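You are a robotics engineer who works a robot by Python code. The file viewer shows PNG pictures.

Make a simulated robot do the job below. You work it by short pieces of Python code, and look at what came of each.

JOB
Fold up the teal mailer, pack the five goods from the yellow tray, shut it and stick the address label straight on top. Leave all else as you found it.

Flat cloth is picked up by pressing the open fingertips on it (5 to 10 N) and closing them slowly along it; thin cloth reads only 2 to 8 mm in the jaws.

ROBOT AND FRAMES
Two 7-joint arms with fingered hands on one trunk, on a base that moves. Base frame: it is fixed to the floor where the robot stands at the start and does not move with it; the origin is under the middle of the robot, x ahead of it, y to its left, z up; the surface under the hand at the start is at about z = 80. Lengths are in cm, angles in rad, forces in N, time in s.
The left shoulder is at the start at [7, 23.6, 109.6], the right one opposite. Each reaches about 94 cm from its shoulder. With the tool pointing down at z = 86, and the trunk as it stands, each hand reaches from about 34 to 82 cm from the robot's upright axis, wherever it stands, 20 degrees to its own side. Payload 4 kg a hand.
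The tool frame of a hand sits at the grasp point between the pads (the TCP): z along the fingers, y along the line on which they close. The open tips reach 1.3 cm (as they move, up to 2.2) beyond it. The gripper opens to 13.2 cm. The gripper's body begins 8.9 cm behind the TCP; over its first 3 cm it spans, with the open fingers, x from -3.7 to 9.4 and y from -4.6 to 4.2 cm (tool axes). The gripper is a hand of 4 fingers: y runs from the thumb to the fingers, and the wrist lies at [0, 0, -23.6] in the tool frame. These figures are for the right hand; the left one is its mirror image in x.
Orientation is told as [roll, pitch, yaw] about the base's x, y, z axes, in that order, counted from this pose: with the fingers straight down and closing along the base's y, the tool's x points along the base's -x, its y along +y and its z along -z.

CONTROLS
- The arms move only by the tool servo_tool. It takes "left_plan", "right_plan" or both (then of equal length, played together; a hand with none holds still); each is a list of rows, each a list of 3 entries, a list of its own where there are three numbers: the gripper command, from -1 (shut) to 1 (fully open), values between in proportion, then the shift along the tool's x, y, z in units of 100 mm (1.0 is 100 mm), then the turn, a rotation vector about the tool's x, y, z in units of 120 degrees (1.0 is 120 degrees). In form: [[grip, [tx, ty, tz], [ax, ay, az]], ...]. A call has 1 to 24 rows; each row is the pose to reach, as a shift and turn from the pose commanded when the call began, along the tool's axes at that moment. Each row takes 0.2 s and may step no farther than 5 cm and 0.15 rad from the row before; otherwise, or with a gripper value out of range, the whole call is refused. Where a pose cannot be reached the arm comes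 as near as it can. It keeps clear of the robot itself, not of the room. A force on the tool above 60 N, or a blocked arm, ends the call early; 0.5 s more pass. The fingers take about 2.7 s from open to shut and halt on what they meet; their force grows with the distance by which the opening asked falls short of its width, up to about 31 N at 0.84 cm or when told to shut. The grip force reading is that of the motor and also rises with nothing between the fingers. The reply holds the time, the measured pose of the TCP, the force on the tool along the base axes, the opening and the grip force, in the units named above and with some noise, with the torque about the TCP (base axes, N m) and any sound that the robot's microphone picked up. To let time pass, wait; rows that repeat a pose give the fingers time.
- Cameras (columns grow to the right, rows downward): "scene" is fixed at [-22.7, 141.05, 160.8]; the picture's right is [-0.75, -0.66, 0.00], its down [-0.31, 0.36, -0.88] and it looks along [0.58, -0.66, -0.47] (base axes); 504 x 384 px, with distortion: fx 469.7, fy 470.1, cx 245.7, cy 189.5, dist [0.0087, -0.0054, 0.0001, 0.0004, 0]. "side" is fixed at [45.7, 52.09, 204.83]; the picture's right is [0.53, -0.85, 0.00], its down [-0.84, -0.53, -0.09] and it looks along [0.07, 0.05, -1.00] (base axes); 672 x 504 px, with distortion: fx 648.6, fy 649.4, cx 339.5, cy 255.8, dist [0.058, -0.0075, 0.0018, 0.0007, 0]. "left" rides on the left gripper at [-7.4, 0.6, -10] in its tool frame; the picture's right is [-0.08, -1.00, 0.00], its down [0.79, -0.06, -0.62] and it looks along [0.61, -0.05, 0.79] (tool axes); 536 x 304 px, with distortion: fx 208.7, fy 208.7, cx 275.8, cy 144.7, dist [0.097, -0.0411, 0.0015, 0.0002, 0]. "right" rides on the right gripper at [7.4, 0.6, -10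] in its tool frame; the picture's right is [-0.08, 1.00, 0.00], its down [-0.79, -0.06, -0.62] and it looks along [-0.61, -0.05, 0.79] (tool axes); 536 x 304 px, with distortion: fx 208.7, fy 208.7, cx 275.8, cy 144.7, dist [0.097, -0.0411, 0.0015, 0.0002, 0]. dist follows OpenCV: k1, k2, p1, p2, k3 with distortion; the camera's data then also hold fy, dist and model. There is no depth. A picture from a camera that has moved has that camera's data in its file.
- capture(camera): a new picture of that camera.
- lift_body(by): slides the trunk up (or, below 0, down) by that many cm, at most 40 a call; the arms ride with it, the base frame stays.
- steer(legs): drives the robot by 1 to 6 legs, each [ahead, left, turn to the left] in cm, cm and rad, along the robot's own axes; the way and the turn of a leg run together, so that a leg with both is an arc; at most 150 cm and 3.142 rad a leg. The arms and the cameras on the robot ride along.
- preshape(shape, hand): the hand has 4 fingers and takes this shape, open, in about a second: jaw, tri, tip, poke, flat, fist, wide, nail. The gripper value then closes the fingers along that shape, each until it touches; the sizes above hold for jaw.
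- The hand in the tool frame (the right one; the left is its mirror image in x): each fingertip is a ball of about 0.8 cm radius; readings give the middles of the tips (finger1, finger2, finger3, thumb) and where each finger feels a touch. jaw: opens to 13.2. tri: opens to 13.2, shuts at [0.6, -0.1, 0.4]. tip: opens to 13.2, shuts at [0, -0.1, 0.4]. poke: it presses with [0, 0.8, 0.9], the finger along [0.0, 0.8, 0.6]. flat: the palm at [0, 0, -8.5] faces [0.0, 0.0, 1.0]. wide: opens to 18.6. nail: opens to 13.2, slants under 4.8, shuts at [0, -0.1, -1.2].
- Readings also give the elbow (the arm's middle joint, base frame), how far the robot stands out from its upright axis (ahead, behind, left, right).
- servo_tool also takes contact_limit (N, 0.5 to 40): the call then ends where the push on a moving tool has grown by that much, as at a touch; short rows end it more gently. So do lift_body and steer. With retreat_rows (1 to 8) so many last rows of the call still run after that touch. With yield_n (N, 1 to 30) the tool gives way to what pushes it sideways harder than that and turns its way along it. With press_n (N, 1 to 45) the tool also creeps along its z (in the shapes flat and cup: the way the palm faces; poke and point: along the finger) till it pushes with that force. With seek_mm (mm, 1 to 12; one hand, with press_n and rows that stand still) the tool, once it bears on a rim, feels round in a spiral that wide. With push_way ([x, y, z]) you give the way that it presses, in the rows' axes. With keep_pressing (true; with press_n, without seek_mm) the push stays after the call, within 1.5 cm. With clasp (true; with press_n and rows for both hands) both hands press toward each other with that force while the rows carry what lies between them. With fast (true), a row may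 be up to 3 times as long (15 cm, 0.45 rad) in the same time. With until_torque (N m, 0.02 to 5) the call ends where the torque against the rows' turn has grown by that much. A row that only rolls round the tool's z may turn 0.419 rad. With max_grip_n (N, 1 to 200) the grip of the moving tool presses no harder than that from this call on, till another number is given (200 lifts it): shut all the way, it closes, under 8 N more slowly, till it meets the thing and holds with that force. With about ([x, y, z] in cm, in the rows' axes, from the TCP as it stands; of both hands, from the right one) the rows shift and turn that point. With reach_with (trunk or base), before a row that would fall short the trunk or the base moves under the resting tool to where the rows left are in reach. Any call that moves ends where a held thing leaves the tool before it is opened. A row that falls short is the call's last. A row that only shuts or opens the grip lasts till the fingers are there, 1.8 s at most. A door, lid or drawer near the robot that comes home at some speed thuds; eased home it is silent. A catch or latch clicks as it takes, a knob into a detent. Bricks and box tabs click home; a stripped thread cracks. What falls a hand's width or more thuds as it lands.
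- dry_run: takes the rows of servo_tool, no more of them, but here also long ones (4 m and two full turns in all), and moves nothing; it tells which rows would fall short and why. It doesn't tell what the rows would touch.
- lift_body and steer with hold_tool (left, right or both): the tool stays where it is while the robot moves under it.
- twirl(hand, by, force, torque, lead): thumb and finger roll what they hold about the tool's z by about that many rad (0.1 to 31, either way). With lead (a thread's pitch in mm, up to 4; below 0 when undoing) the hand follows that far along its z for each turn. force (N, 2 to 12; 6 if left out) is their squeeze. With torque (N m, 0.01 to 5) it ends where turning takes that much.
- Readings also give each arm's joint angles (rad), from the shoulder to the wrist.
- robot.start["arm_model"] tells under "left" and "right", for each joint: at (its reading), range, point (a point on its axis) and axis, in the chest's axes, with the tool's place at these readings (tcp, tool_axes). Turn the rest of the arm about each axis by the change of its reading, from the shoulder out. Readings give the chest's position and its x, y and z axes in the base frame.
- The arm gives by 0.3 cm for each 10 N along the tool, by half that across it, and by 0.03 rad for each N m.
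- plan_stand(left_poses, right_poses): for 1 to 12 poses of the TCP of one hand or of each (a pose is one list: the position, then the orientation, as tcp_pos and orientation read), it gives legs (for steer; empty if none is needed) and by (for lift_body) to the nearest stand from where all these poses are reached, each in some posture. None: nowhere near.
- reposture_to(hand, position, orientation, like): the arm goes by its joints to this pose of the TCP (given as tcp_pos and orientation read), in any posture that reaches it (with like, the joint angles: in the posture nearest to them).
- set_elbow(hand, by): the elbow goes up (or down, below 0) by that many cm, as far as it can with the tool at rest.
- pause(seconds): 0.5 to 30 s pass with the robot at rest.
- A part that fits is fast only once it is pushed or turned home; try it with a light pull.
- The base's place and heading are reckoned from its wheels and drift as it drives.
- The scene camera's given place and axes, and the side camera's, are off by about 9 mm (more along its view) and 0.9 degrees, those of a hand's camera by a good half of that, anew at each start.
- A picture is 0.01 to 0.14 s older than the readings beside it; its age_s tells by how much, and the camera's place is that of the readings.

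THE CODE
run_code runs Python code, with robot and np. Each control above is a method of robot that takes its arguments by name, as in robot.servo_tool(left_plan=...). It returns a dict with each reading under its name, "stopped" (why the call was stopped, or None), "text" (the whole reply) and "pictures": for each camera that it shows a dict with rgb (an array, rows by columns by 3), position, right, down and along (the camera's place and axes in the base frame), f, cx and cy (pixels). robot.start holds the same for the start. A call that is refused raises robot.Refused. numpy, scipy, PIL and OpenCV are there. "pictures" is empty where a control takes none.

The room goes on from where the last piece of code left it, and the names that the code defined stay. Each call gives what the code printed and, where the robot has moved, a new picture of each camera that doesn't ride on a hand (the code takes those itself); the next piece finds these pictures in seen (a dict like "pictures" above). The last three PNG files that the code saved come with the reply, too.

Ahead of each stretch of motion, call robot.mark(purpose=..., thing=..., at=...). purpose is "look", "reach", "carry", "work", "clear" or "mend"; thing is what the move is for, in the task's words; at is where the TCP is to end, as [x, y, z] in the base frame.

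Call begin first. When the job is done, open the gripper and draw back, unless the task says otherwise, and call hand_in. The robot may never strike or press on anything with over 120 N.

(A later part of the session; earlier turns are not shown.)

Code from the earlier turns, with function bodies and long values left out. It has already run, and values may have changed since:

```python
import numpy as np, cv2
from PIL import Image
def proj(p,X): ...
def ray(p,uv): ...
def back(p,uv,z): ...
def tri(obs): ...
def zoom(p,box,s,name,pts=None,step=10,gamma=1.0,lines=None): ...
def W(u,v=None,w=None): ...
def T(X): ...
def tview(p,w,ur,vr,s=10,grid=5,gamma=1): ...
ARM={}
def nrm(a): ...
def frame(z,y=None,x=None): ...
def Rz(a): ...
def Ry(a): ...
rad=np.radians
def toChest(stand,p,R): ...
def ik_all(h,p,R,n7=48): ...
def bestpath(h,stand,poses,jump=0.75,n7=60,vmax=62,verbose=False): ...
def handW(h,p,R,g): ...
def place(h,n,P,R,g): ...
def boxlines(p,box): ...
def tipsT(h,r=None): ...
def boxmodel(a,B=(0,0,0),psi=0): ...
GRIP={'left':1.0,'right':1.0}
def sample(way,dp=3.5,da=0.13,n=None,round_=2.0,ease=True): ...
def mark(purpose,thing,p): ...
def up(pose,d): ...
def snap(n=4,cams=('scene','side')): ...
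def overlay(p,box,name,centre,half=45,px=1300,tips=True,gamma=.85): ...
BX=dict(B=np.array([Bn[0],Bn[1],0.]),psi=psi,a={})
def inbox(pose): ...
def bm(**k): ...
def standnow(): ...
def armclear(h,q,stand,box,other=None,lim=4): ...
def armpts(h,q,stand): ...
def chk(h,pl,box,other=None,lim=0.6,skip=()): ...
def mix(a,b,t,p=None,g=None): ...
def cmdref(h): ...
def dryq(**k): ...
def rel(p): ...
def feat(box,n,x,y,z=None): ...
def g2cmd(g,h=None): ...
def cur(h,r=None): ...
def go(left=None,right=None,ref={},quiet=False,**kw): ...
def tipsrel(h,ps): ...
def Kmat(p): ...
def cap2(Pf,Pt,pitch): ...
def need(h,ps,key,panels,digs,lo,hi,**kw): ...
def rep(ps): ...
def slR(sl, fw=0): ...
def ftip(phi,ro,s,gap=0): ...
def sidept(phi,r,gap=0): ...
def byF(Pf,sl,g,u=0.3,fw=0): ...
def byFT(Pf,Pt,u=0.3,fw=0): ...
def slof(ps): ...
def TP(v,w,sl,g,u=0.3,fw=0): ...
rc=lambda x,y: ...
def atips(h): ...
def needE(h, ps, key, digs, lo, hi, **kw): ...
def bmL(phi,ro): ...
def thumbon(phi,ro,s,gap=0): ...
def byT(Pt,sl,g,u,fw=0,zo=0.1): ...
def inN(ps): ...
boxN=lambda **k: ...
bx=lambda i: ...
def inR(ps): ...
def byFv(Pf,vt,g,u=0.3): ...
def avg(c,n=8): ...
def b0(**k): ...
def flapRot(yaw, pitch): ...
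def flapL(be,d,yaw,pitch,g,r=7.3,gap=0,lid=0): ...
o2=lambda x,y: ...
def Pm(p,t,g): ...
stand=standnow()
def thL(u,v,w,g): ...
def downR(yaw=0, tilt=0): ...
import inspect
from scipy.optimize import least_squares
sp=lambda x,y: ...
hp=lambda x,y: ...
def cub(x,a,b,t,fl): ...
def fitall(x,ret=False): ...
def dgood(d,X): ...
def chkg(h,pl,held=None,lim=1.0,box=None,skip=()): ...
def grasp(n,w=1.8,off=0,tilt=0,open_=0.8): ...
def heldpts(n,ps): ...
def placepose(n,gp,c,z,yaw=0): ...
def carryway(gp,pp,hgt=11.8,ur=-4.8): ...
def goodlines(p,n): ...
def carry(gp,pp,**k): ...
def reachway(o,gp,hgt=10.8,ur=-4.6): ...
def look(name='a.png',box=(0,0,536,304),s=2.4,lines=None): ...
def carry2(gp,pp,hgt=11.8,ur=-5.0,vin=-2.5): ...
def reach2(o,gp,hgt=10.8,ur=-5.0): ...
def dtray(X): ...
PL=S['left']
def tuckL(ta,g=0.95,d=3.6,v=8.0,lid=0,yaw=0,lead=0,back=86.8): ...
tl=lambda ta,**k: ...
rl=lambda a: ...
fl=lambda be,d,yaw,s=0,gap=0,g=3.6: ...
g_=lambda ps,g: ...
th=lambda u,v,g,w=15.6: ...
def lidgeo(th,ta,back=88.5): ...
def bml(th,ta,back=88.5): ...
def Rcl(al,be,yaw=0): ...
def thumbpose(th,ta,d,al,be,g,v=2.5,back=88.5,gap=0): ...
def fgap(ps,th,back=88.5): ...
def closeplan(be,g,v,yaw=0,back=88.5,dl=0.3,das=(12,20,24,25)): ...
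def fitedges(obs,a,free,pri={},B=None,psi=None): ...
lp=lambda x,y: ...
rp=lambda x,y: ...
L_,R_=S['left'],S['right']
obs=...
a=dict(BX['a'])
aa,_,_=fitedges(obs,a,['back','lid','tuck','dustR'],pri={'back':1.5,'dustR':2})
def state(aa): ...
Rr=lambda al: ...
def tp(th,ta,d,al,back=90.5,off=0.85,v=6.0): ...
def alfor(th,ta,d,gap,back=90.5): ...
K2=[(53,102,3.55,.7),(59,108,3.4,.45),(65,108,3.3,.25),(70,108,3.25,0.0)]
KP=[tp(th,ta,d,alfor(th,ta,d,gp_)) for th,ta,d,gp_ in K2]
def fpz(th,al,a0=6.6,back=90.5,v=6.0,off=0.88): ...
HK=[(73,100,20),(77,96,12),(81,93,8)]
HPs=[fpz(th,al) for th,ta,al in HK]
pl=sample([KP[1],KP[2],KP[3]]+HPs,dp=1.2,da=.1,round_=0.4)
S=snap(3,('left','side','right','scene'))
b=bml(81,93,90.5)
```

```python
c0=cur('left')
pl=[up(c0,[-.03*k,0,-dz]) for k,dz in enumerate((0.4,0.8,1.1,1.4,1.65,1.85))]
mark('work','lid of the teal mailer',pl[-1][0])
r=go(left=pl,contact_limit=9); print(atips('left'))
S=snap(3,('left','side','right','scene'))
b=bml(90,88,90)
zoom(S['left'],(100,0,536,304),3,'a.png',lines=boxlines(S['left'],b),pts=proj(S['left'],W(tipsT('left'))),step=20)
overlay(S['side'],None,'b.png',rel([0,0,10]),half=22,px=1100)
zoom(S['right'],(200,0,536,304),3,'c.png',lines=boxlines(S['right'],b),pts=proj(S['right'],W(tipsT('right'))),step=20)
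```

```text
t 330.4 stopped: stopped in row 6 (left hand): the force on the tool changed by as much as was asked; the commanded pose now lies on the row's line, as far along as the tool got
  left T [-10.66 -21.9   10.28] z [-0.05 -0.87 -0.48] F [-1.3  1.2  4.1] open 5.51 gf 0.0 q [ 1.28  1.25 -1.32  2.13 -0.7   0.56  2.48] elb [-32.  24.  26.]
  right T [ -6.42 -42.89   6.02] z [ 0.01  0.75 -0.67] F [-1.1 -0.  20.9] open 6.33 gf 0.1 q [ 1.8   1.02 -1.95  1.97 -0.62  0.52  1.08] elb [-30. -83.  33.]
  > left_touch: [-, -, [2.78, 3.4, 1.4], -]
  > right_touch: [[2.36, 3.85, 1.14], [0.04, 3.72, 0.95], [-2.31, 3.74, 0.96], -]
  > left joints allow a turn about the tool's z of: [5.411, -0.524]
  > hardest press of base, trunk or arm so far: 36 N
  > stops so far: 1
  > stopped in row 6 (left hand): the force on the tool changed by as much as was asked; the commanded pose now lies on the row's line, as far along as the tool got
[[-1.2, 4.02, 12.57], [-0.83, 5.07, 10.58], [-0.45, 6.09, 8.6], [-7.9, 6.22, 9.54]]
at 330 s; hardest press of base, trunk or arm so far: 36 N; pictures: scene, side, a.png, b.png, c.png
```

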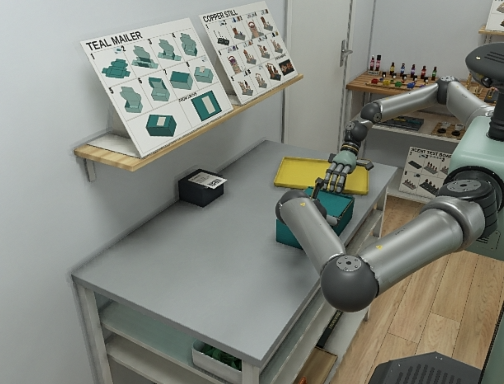

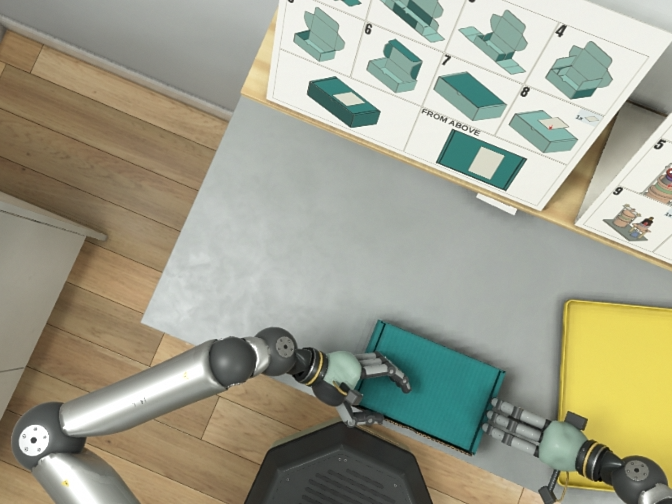

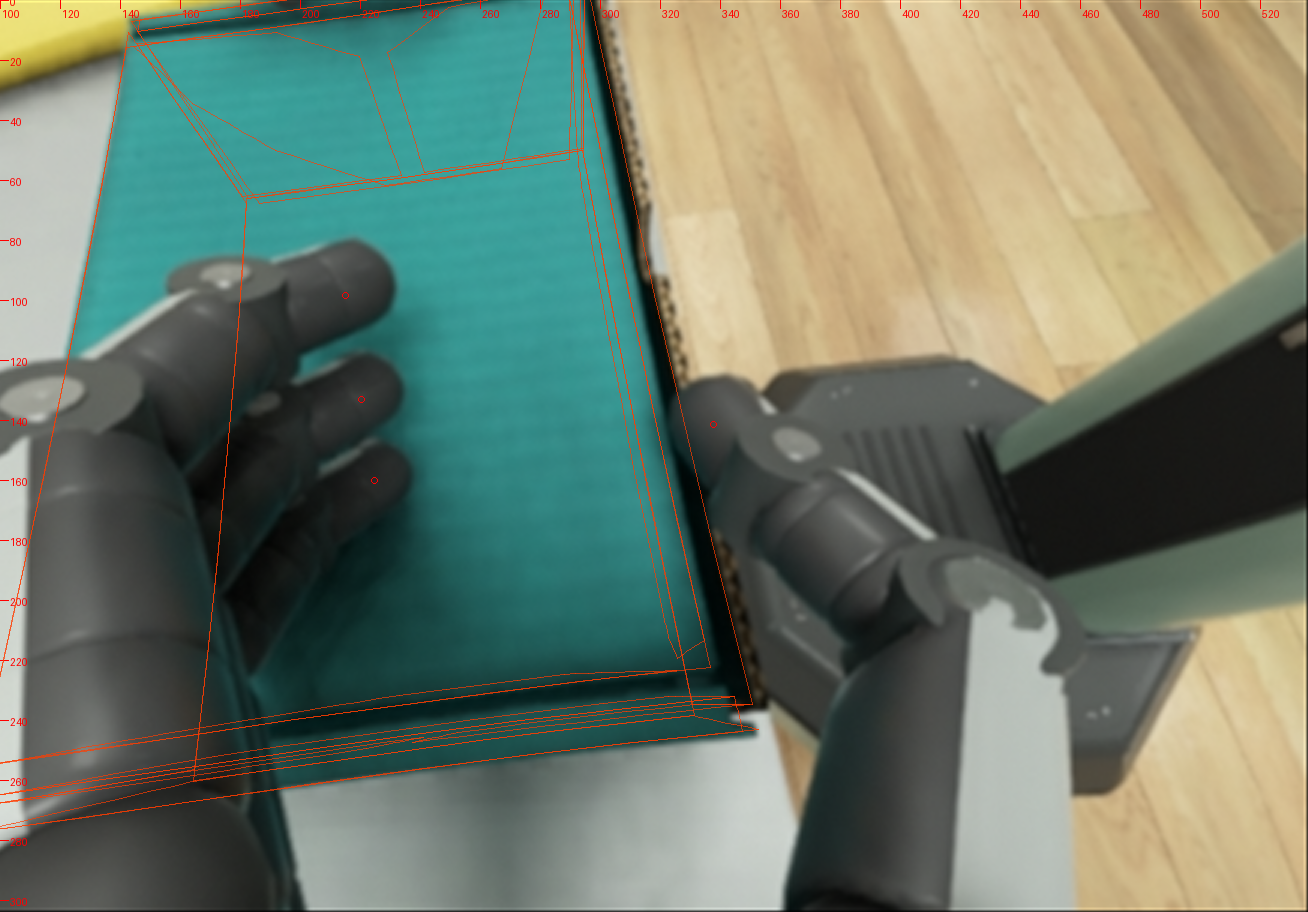

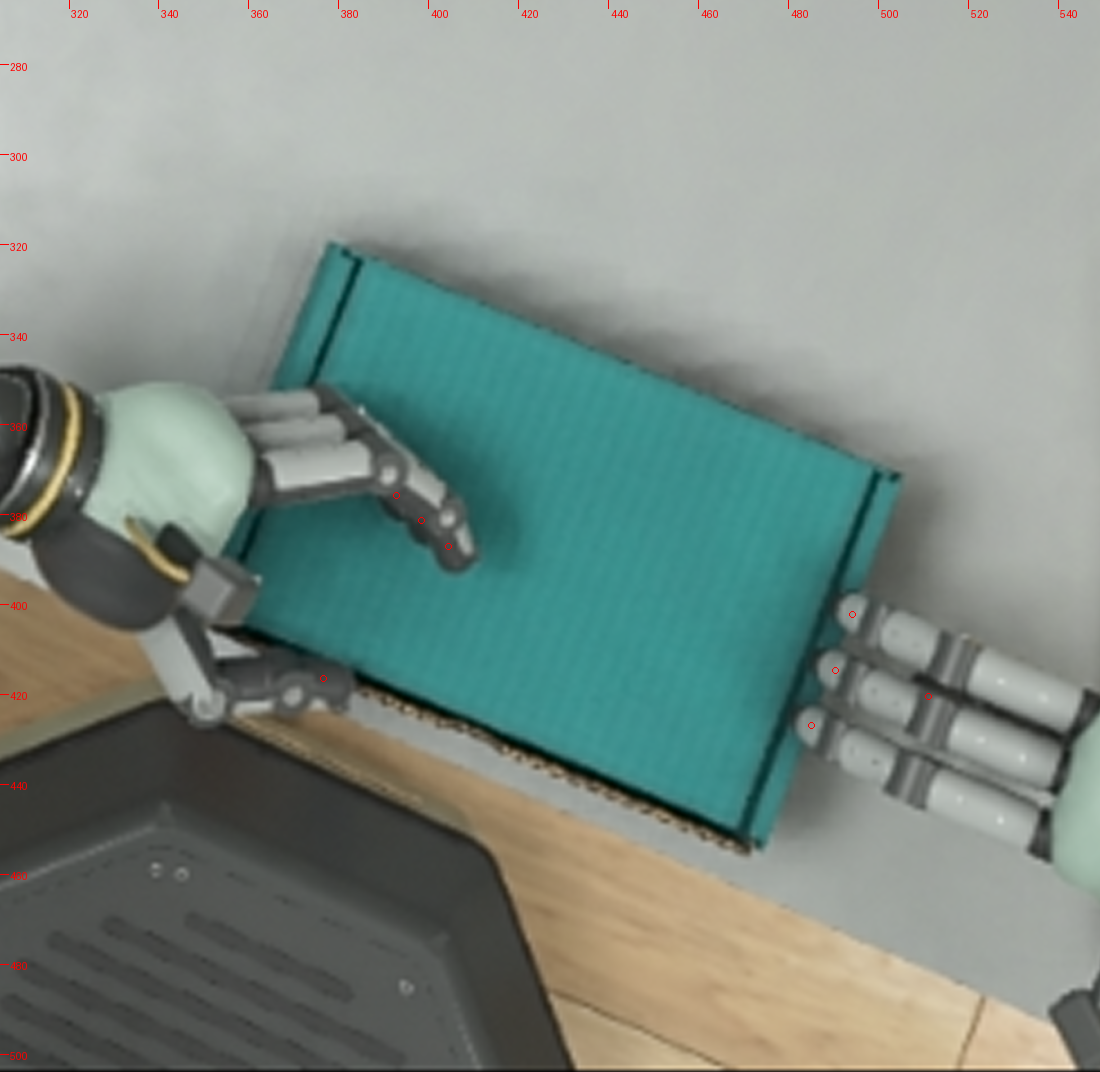

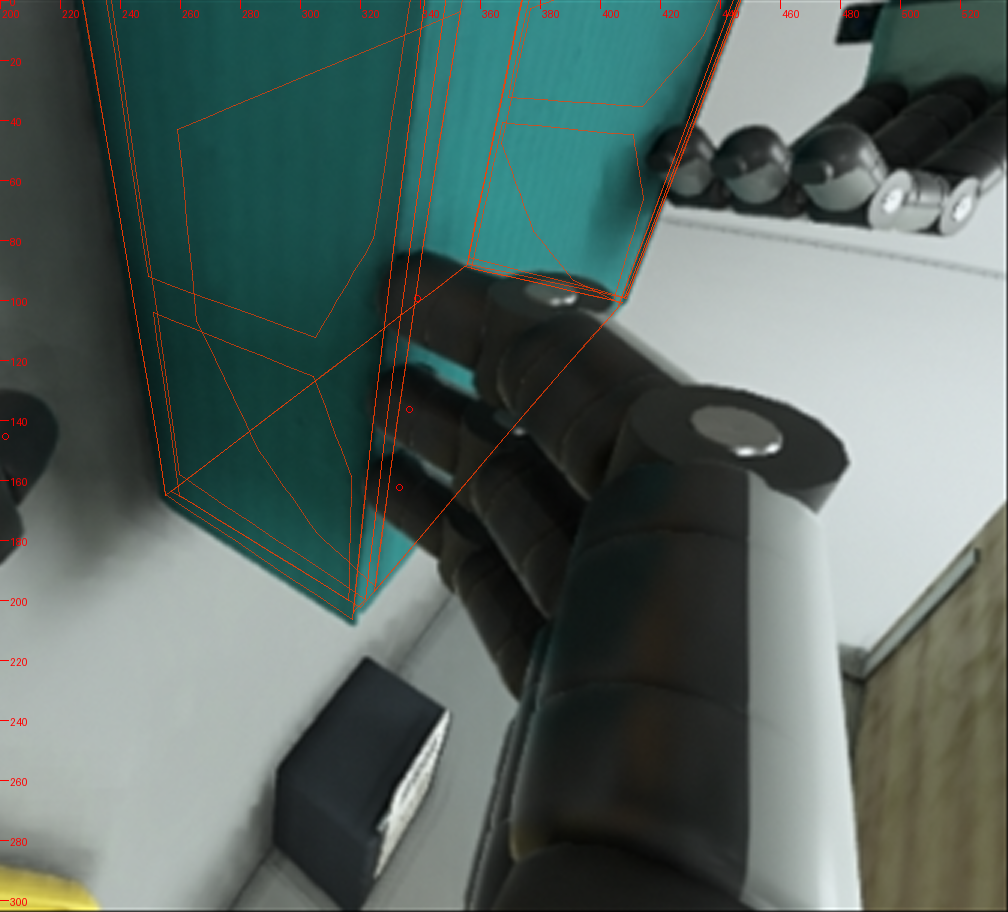

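```python
GRIP['left']=g2cmd(3.6,'left')
BX['a'].update(back=90,lid=91,tuck=87)
S=snap(8,('side','scene','right'))
zoom(PL,(0,100,130,215),9,'a.png',step=10)
c=proj(S['scene'],W(34,-27.6,6))[0]; im1=zoom(S['scene'],(c[0]-35,c[1]-25,c[0]+35,c[1]+25),12,None,step=10)
c=proj(S['side'],W(31,-27.6,7))[0]; im2=zoom(S['side'],(c[0]-45,c[1]-25,c[0]+45,c[1]+25),9.33,None,step=10)
im=Image.new('RGB',(840,600+467)); im.paste(im1,(0,0)); im.paste(im2,(0,600)); im.save('b.png')
zoom(S['side'],(420,80,620,200),6,'c.png',step=20)
```

```text
at 330 s; hardest press of base, trunk or arm so far: 36 N; pictures: a.png, b.png, c.png
```

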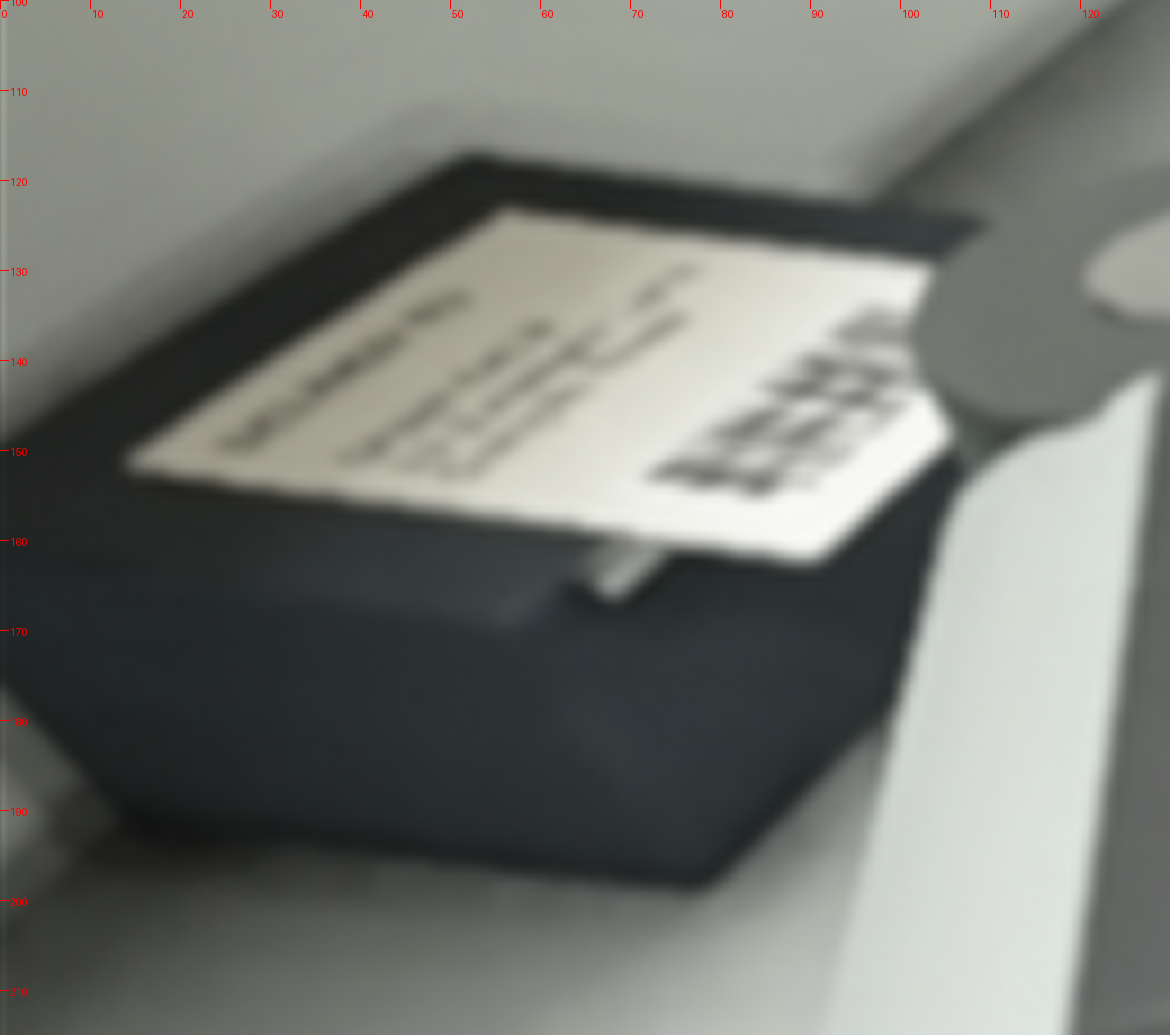

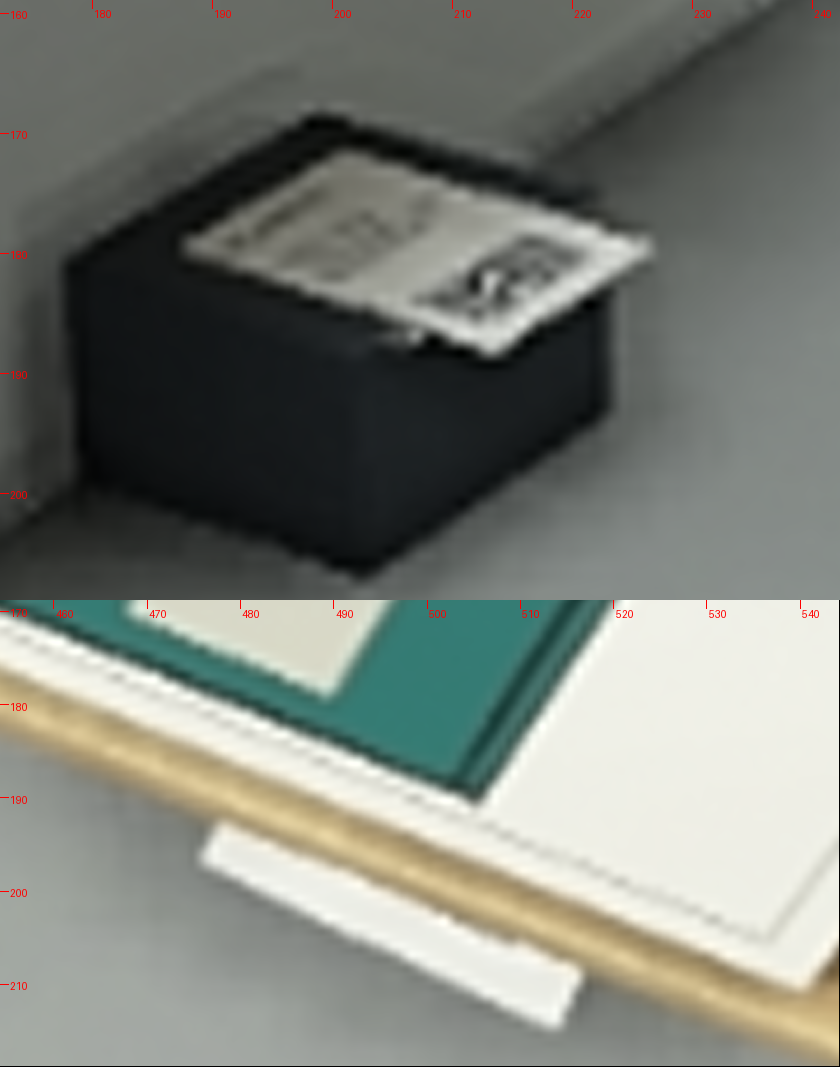

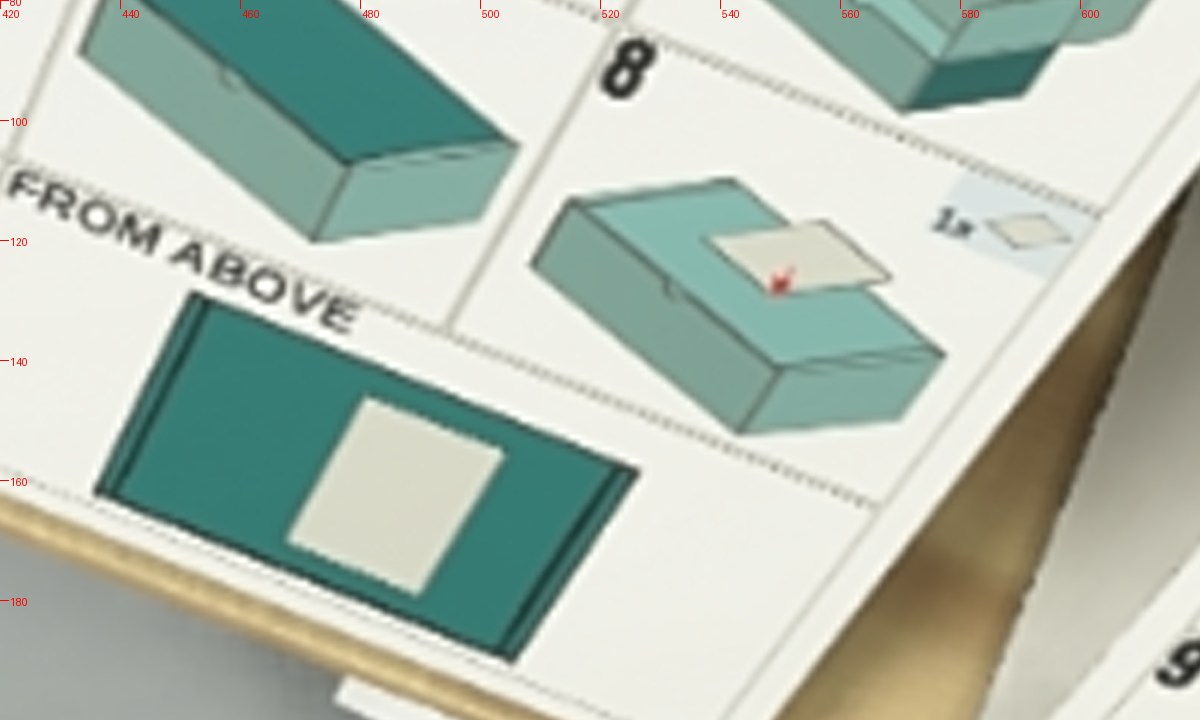

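```python
src=np.float32([(192,291),(640,470),(513,663),(94,493)]); dst=np.float32([(7.86,11.9),(7.86,-11.9),(-7.86,-11.9),(-7.86,11.9)])
Hm=cv2.getPerspectiveTransform(src,dst); q=cv2.perspectiveTransform(np.float32([[(365,396),(505,452),(418,597),(286,541)]]),Hm)[0]; print(q.round(2),q.mean(0).round(2))
c=proj(S['scene'],W(34,-27.6,6))[0]; scp=lambda x,y:np.array([c[0]-35+x/12,c[1]-25+y/12])
c2=proj(S['side'],W(31,-27.6,7))[0]; sdp=lambda x,y:np.array([c2[0]-45+x/9.33,c2[1]-25+(y-600)/9.33])
plp=lambda x,y:np.array([x/9,100+y/9])
LC={'FL':[(PL,plp(822,566)),(S['scene'],scp(494,358)),(S['side'],sdp(199,860))],
    'FR':[(S['scene'],scp(660,245)),(S['side'],sdp(560,1031))],
    'BL':[(PL,plp(118,468)),(S['scene'],scp(178,247))],
    'BR':[(PL,plp(507,206)),(S['scene'],scp(348,148))]}
for k,o in LC.items():
    X,e=tri(o); print(k,T(X).round(2),np.round(e,2),[T(back(p,[uv],87.25))[0][:2].round(2).tolist() for p,uv in o])
for k,o in {'bar':[(PL,plp(615,597)),(S['scene'],scp(418,338))],'prFLb':[(PL,plp(705,888)),(S['scene'],scp(362,580))],'prBRt':[(PL,plp(470,150)),(S['scene'],scp(320,112))]}.items():
    X,e=tri(o); print(k,T(X).round(2),np.round(e,2))
```

```text
[[ 5.66  1.78]
 [ 5.66 -5.72]
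 [-5.99 -5.79]
 [-5.81  1.7 ]] [-0.12 -2.01]
FL [ 28.76 -23.86   7.32] [0.22 0.13 0.11] [[28.83, -24.19], [28.79, -23.76], [28.81, -23.77]]
FR [ 28.24 -31.47   7.48] [0.04 0.04] [[28.44, -31.85], [28.33, -31.49]]
BL [ 40.93 -25.35   7.08] [0.09 0.09] [[40.83, -25.27], [40.58, -24.95]]
BR [ 41.   -33.93   6.67] [0.16 0.16] [[40.45, -33.41], [40.03, -32.7]]
bar [ 30.4  -22.42   8.11] [0.02 0.02]
prFLb [ 33.49 -23.27  -0.99] [0.02 0.02]
prBRt [ 43.81 -36.41   6.16] [0.15 0.15]
at 330 s; hardest press of base, trunk or arm so far: 36 N; pictures: none, as the robot has not moved
```

```python
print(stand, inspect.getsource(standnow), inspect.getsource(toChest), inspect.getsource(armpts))
def labR(yaw,pitch,flip=1): # pointing +u, fingers on top (flip=1)
    return Rz(rad(yaw))@frame([np.cos(rad(pitch)),0,-np.sin(rad(pitch))],y=flip*np.array([np.sin(rad(pitch)),0,np.cos(rad(pitch))]))
def marg(h,st,p,R):
    Q=ik_all(h,*toChest(st,p,R),120)
    if not len(Q): return None
    A=ARM[h]; m=np.minimum(Q-A['lo'],A['hi']-Q).min(1); return round(float(m.max()),2),Q[m.argmax()].round(2).tolist()
for h in ('left','right'):
    for pt in (20,32):
        print(h,pt,'pick',marg(h,stand,np.array([29.5,-27.7,7.4]),labR(-4.5,pt)),'lay',marg(h,stand,rel([-4.9,-1.6,10.8]),labR(0,pt)))
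```

```text
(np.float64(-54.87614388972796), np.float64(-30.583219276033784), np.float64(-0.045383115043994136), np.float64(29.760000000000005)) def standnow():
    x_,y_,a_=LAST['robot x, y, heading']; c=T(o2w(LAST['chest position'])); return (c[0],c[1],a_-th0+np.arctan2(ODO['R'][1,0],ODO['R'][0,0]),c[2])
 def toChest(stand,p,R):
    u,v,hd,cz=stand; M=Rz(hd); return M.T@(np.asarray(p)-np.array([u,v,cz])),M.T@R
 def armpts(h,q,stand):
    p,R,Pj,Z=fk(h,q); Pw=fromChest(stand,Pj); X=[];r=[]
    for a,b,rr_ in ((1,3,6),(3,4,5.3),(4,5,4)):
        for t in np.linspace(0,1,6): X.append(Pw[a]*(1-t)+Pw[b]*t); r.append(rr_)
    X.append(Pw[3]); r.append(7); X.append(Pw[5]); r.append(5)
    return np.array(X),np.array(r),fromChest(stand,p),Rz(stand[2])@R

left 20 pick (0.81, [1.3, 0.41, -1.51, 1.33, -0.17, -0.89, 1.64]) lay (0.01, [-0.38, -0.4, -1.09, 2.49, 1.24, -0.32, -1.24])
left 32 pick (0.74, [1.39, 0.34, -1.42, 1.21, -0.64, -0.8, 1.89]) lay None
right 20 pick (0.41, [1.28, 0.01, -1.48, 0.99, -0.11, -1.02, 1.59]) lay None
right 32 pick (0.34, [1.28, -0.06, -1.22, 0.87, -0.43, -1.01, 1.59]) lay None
at 330 s; hardest press of base, trunk or arm so far: 36 N; pictures: none, as the robot has not moved
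```

```python
st=lambda du=0,dv=0,dz=0:(stand[0]+du,stand[1]+dv,stand[2],stand[3]+dz)
lay=rel([-4.9,-1.6,10.8])
for du,dv,dz in ((0,0,15),(0,0,25),(0,0,33),(-8,0,0),(-12,0,0),(-16,0,0),(-20,0,0),(-25,0,0),(-10,0,15)):
    print((du,dv,dz),'L',marg('left',st(du,dv,dz),lay,labR(0,22)),' R',marg('right',st(du,dv,dz),lay,labR(0,22)))
print('side pinch')
for ps_ in (45,60,75,90):
    for pt in (25,40):
        print(ps_,pt,'L pick',marg('left',stand,np.array([29.7,-25,7.4]),labR(-4.5-ps_,pt)),'lay',marg('left',stand,rel([-4.7,1,10.8]),labR(-ps_,pt)))
print('R pick from side',[ (ps_,marg('right',stand,np.array([29.3,-30.3,7.4]),labR(-4.5+ps_,30)),marg('right',stand,rel([-4.7,-4.2,10.8]),labR(ps_,30))) for ps_ in (45,60,90)])
print('start place in T',T(np.array([0,0,0.])).round(1),'robot world',W(stand[0],stand[1],0).round(1))
```

```text
(0, 0, 15) L (0.3, [-0.41, -0.05, -0.93, 2.21, 1.05, -0.32, -0.58])  R (0.31, [-0.33, -0.09, -1.04, 2.11, 1.09, -0.33, -0.58])
(0, 0, 25) L (0.46, [-0.38, 0.06, -0.89, 1.94, 0.97, -0.23, -0.23])  R (0.41, [-0.29, 0.01, -1.01, 1.84, 1.01, -0.25, -0.23])
(0, 0, 33) L (0.49, [-0.3, 0.09, -0.91, 1.66, 0.95, -0.14, 0.03])  R (0.43, [-0.22, 0.03, -1.02, 1.57, 0.97, -0.16, 0.03])
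(-8, 0, 0) L (0.12, [1.17, 0.52, -1.57, 2.36, -0.05, -1.89, 1.64])  R (0.15, [1.2, 0.34, -1.6, 2.25, -0.0, -1.86, 1.59])
(-12, 0, 0) L (0.23, [1.2, 0.54, -1.57, 2.27, 0.05, -1.77, 1.54])  R (0.25, [1.17, 0.36, -1.53, 2.15, -0.02, -1.75, 1.54])
(-16, 0, 0) L (0.34, [1.13, 0.54, -1.46, 2.17, 0.0, -1.67, 1.49])  R (0.36, [1.14, 0.36, -1.46, 2.05, -0.03, -1.65, 1.49])
(-20, 0, 0) L (0.44, [1.09, 0.53, -1.37, 2.06, -0.02, -1.57, 1.44])  R (0.46, [1.13, 0.35, -1.43, 1.94, 0.03, -1.55, 1.39])
(-25, 0, 0) L (0.58, [1.16, 0.44, -1.22, 1.86, -0.88, -1.43, 2.14])  R (0.62, [1.25, 0.27, -1.34, 1.73, -0.82, -1.38, 2.14])
(-10, 0, 15) L (0.35, [-0.06, -0.0, -0.88, 2.03, 1.11, -0.57, -0.43])  R (0.34, [1.35, 0.22, -2.11, 1.98, 0.04, -1.67, 2.04])
side pinch
45 25 L pick (0.95, [1.44, 0.55, -1.61, 1.04, -0.31, 0.28, 1.39]) lay None
45 40 L pick (0.81, [1.6, 0.41, -1.74, 0.87, -0.59, 0.35, 1.44]) lay None
60 25 L pick (0.63, [1.51, 0.39, -1.91, 0.66, -0.1, 0.79, 1.49]) lay None
60 40 L pick (0.47, [1.63, 0.25, -2.09, 0.52, -0.33, 0.87, 1.49]) lay (0.01, [0.76, 0.8, -0.46, 2.51, -1.43, -0.29, 1.84])
75 25 L pick None lay (0.15, [0.36, 0.88, -0.23, 2.37, -1.07, 0.02, 1.24])
75 40 L pick None lay (0.14, [1.05, 1.06, -0.89, 2.37, -1.02, 0.02, 1.54])
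90 25 L pick None lay (0.33, [0.66, 1.01, -0.58, 2.18, -0.98, 0.34, 1.08])
90 40 L pick None lay (0.3, [1.24, 1.05, -1.1, 2.21, -0.98, 0.29, 1.29])
R pick from side [(45, (0.68, [1.46, 0.27, -1.59, 0.97, -0.43, 0.02, 1.49]), None), (60, (0.58, [1.55, 0.18, -1.88, 0.7, -0.26, 0.51, 1.54]), (0.06, [0.81, 0.87, -0.79, 2.46, -0.95, -0.39, 1.59])), (90, None, (0.39, [1.1, 0.91, -1.06, 2.13, -0.88, 0.29, 1.18]))]
start place in T [-54.6 -52.1 -80. ] robot world [-4.  21.2 80. ]
at 330 s; hardest press of base, trunk or arm so far: 36 N; pictures: none, as the robot has not moved
```

```python
pics={}
def walk(n,o,d=0):
    if isinstance(o,dict):
        if 'rgb' in o and 'position' in o: pics[n]=o
        elif d<2:
            for k,v in list(o.items()): walk(f'{n}.{k}',v,d+1)
for n_,o_ in list(globals().items()):
    if n_ not in('pics','o_','__builtins__'): walk(n_,o_)
walk('start',robot.start)
S1_=snap(2,('left','right')); walk('now',S1_)
tg=W(np.array([[-95,-30,-80],[-95,-55,-80],[-95,-5,-80],[-110,-30,-80],[-100,-30,-20]],float))
for n_,p in pics.items():
    try:
        uv=proj(p,tg); Hh,Ww=p['rgb'].shape[:2]; ok=(uv[:,0]>0)&(uv[:,0]<Ww)&(uv[:,1]>0)&(uv[:,1]<Hh)
        if ok.any(): print(n_,ok.astype(int),T(p['position']).round(0))
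    except Exception as e: pass
print(len(pics))
a=tview(PL,-80,(-200,20),(-220,60),3,grid=20); b_=tview(S['scene'],-80,(-200,20),(-220,60),3,grid=20)
im=Image.new('RGB',(a.width*2,a.height)); im.paste(a,(0,0)); im.paste(b_,(a.width,0)); im.save('a.png')
```

```text
cams.l [1 1 1 1 1] [  6. -11.  36.]
Lc [1 1 1 1 1] [  6. -11.  37.]
LAST.pictures.left [1 1 1 1 1] [  6. -11.  36.]
st1.pictures.left [1 1 1 1 1] [  6. -11.  36.]
cs.l [1 1 1 1 1] [  6. -11.  37.]
cs.L [1 1 1 1 1] [ 2. 55. 37.]
La [1 1 1 1 1] [  6. -11.  37.]
Lb_ [1 1 1 1 1] [ 2. 55. 37.]
lc [1 1 1 1 0] [-20.  27.  17.]
RAW.right [1 1 1 1 0] [ 11. -51.  25.]
Sx.right [1 1 1 1 0] [ 11. -50.  25.]
PL [0 1 0 0 0] [ 3.  0. 34.]
L_ [0 1 0 0 0] [-12. -17.  28.]
start.pictures.left [1 1 1 1 1] [  6. -11.  36.]
now.left [1 1 1 1 0] [-11. -17.  22.]
54
at 330 s; hardest press of base, trunk or arm so far: 36 N; pictures: a.png
```

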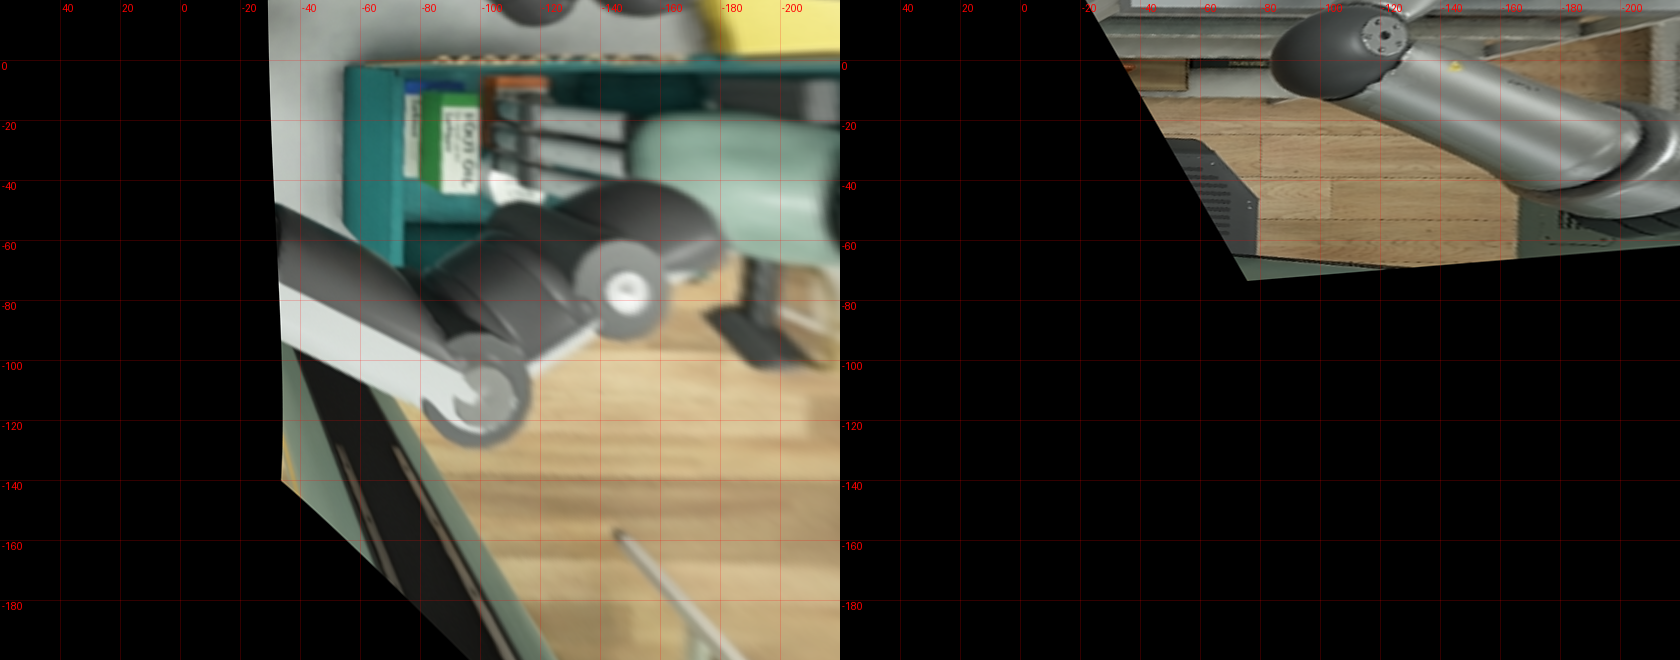

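```python
names=['start.pictures.left','Lb_','lc','now.left']
im=Image.new('RGB',(1400,800))
sq_=W(np.array([[-84,-60,-80],[-104,-60,-80],[-104,0,-80],[-84,0,-80],[-84,-60,-80]],float))
ln=np.concatenate([np.linspace(sq_[i],sq_[i+1],8) for i in range(4)])
for i,n_ in enumerate(names):
    p=pics[n_]; im.paste(zoom(p,(0,0,536,304),1.3,None,lines=[proj(p,ln)],step=0),((i%2)*700,(i//2)*400))
im.save('a.png')
```

```text
at 330 s; hardest press of base, trunk or arm so far: 36 N; pictures: a.png
```

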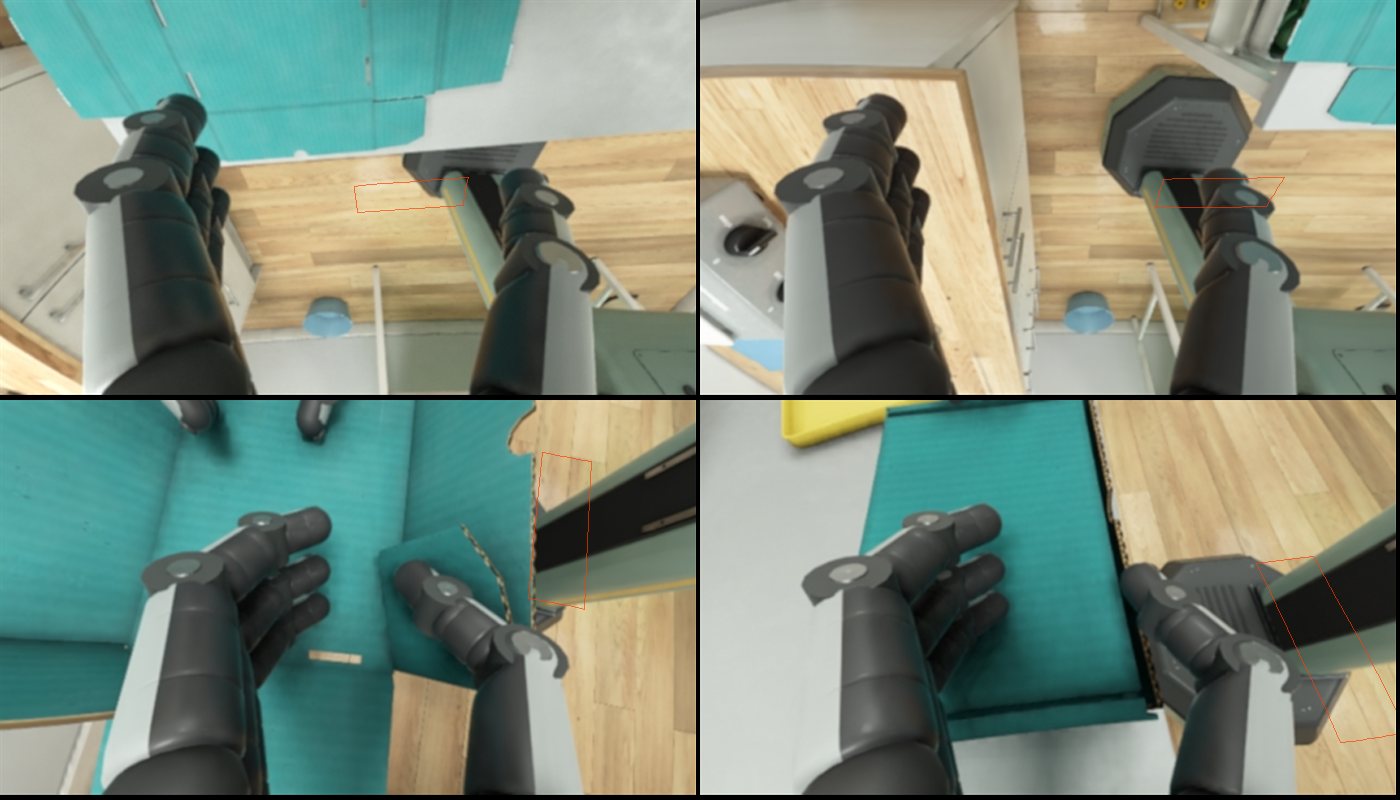

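```python
LAB=dict(c=np.array([28.57,-27.65,7.3]),yaw=-4.3)
def labpinch(back_=0,up_=0,g=1.9,pitch=22,depth=1.45):
    R=labR(LAB['yaw'],pitch); P=LAB['c']+Rz(rad(LAB['yaw']))@[depth-back_,0,up_]
    return (P-R@np.array([0,-.1,.42]),R,g)
cl=cur('left'); cr=cur('right'); PG=labpinch(4.5,0.3)
wayL=[cl,up(cl,[0.2,0,3]),mix(cl,PG,.35,p=np.array([-3,-23,16.0]),g=2.6),mix(cl,PG,.85,p=np.array([12,-26,14.5]),g=1.9),labpinch(8,2.2),PG]
plL=sample(wayL,dp=4.0,da=.13,round_=3)
RW=up(cr,[0,-1.8,3.5])
chk('left',plL[1:],bm(),other=handW('right',*RW),lim=2.0)
m,Pq=bestpath('left',stand,[(p,R) for p,R,g in plL+[labpinch()]],n7=100); print(m,len(plL)); print([armclear('left',q,stand,bm(),lim=3)[:1] for q in Pq])
print(dryq(left=plL+[labpinch(2),labpinch()]))
for q in plL: print(q[0].round(1),end='')
plR=[up(cr,[0,-.3,0.7]),up(cr,[0,-1.1,2.2]),RW]
mark('clear','teal mailer',plL[2][0])
r=go(left=plL[:3],right=plR,ref={'right':cmdref('right'),'left':cmdref('left')})
S=snap(3,('left','side','right','scene'))
b=bml(90,88,90)
zoom(S['left'],(100,0,536,304),3,'a.png',lines=boxlines(S['left'],b),step=20)
overlay(S['scene'],b,'b.png',rel([0,0,6]),half=20,px=1000)
zoom(S['right'],(200,0,536,304),3,'c.png',lines=boxlines(S['right'],b),step=20)
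```

```text
left 14 rows; near: []
0.284117216991872 15
[[], [], [], [], [], [], [], [], [], [], [], [], [], [], [], []]
every row is in reach
[-10.4 -21.9  12.2][ -8.8 -22.1  13.9][ -7.  -22.4  14.5][ -5.1 -22.7  15.2][ -3.1 -23.   15.7][ -0.7 -23.5  15.8][  1.9 -24.   15.5][  4.6 -24.5  15.2][  7.2 -25.   15. ][  9.8 -25.6  14.7][ 12.7 -26.1  14. ][ 16.3 -26.5  12.4][ 19.9 -26.9  10.6][ 23.4 -27.3   8.8][ 25.2 -27.4   7.9]t 331.5 stopped: None
  left T [ -6.65 -22.45  14.41] z [ 0.14 -0.8  -0.58] F [-0.2 -0.3  0.6] open 4.67 gf 0.1 q [ 1.4   1.22 -1.24  2.19 -0.82  0.35  2.58] elb [-31.  23.  28.]
  right T [ -6.48 -44.68   9.03] z [ 0.    0.73 -0.69] F [-0.4 -0.5 -0.6] open 6.17 gf 0.1 q [ 1.88  1.06 -1.92  1.98 -0.72  0.57  1.09] elb [-31. -84.  35.]
  > left joints allow a turn about the tool's z of: [5.585, -0.349]
  > right joints allow a turn about the tool's z of: [1.92, -4.189]
  > hardest press of base, trunk or arm so far: 36 N
  > stops so far: 1
at 332 s; hardest press of base, trunk or arm so far: 36 N; pictures: scene, side, a.png, b.png, c.png
```

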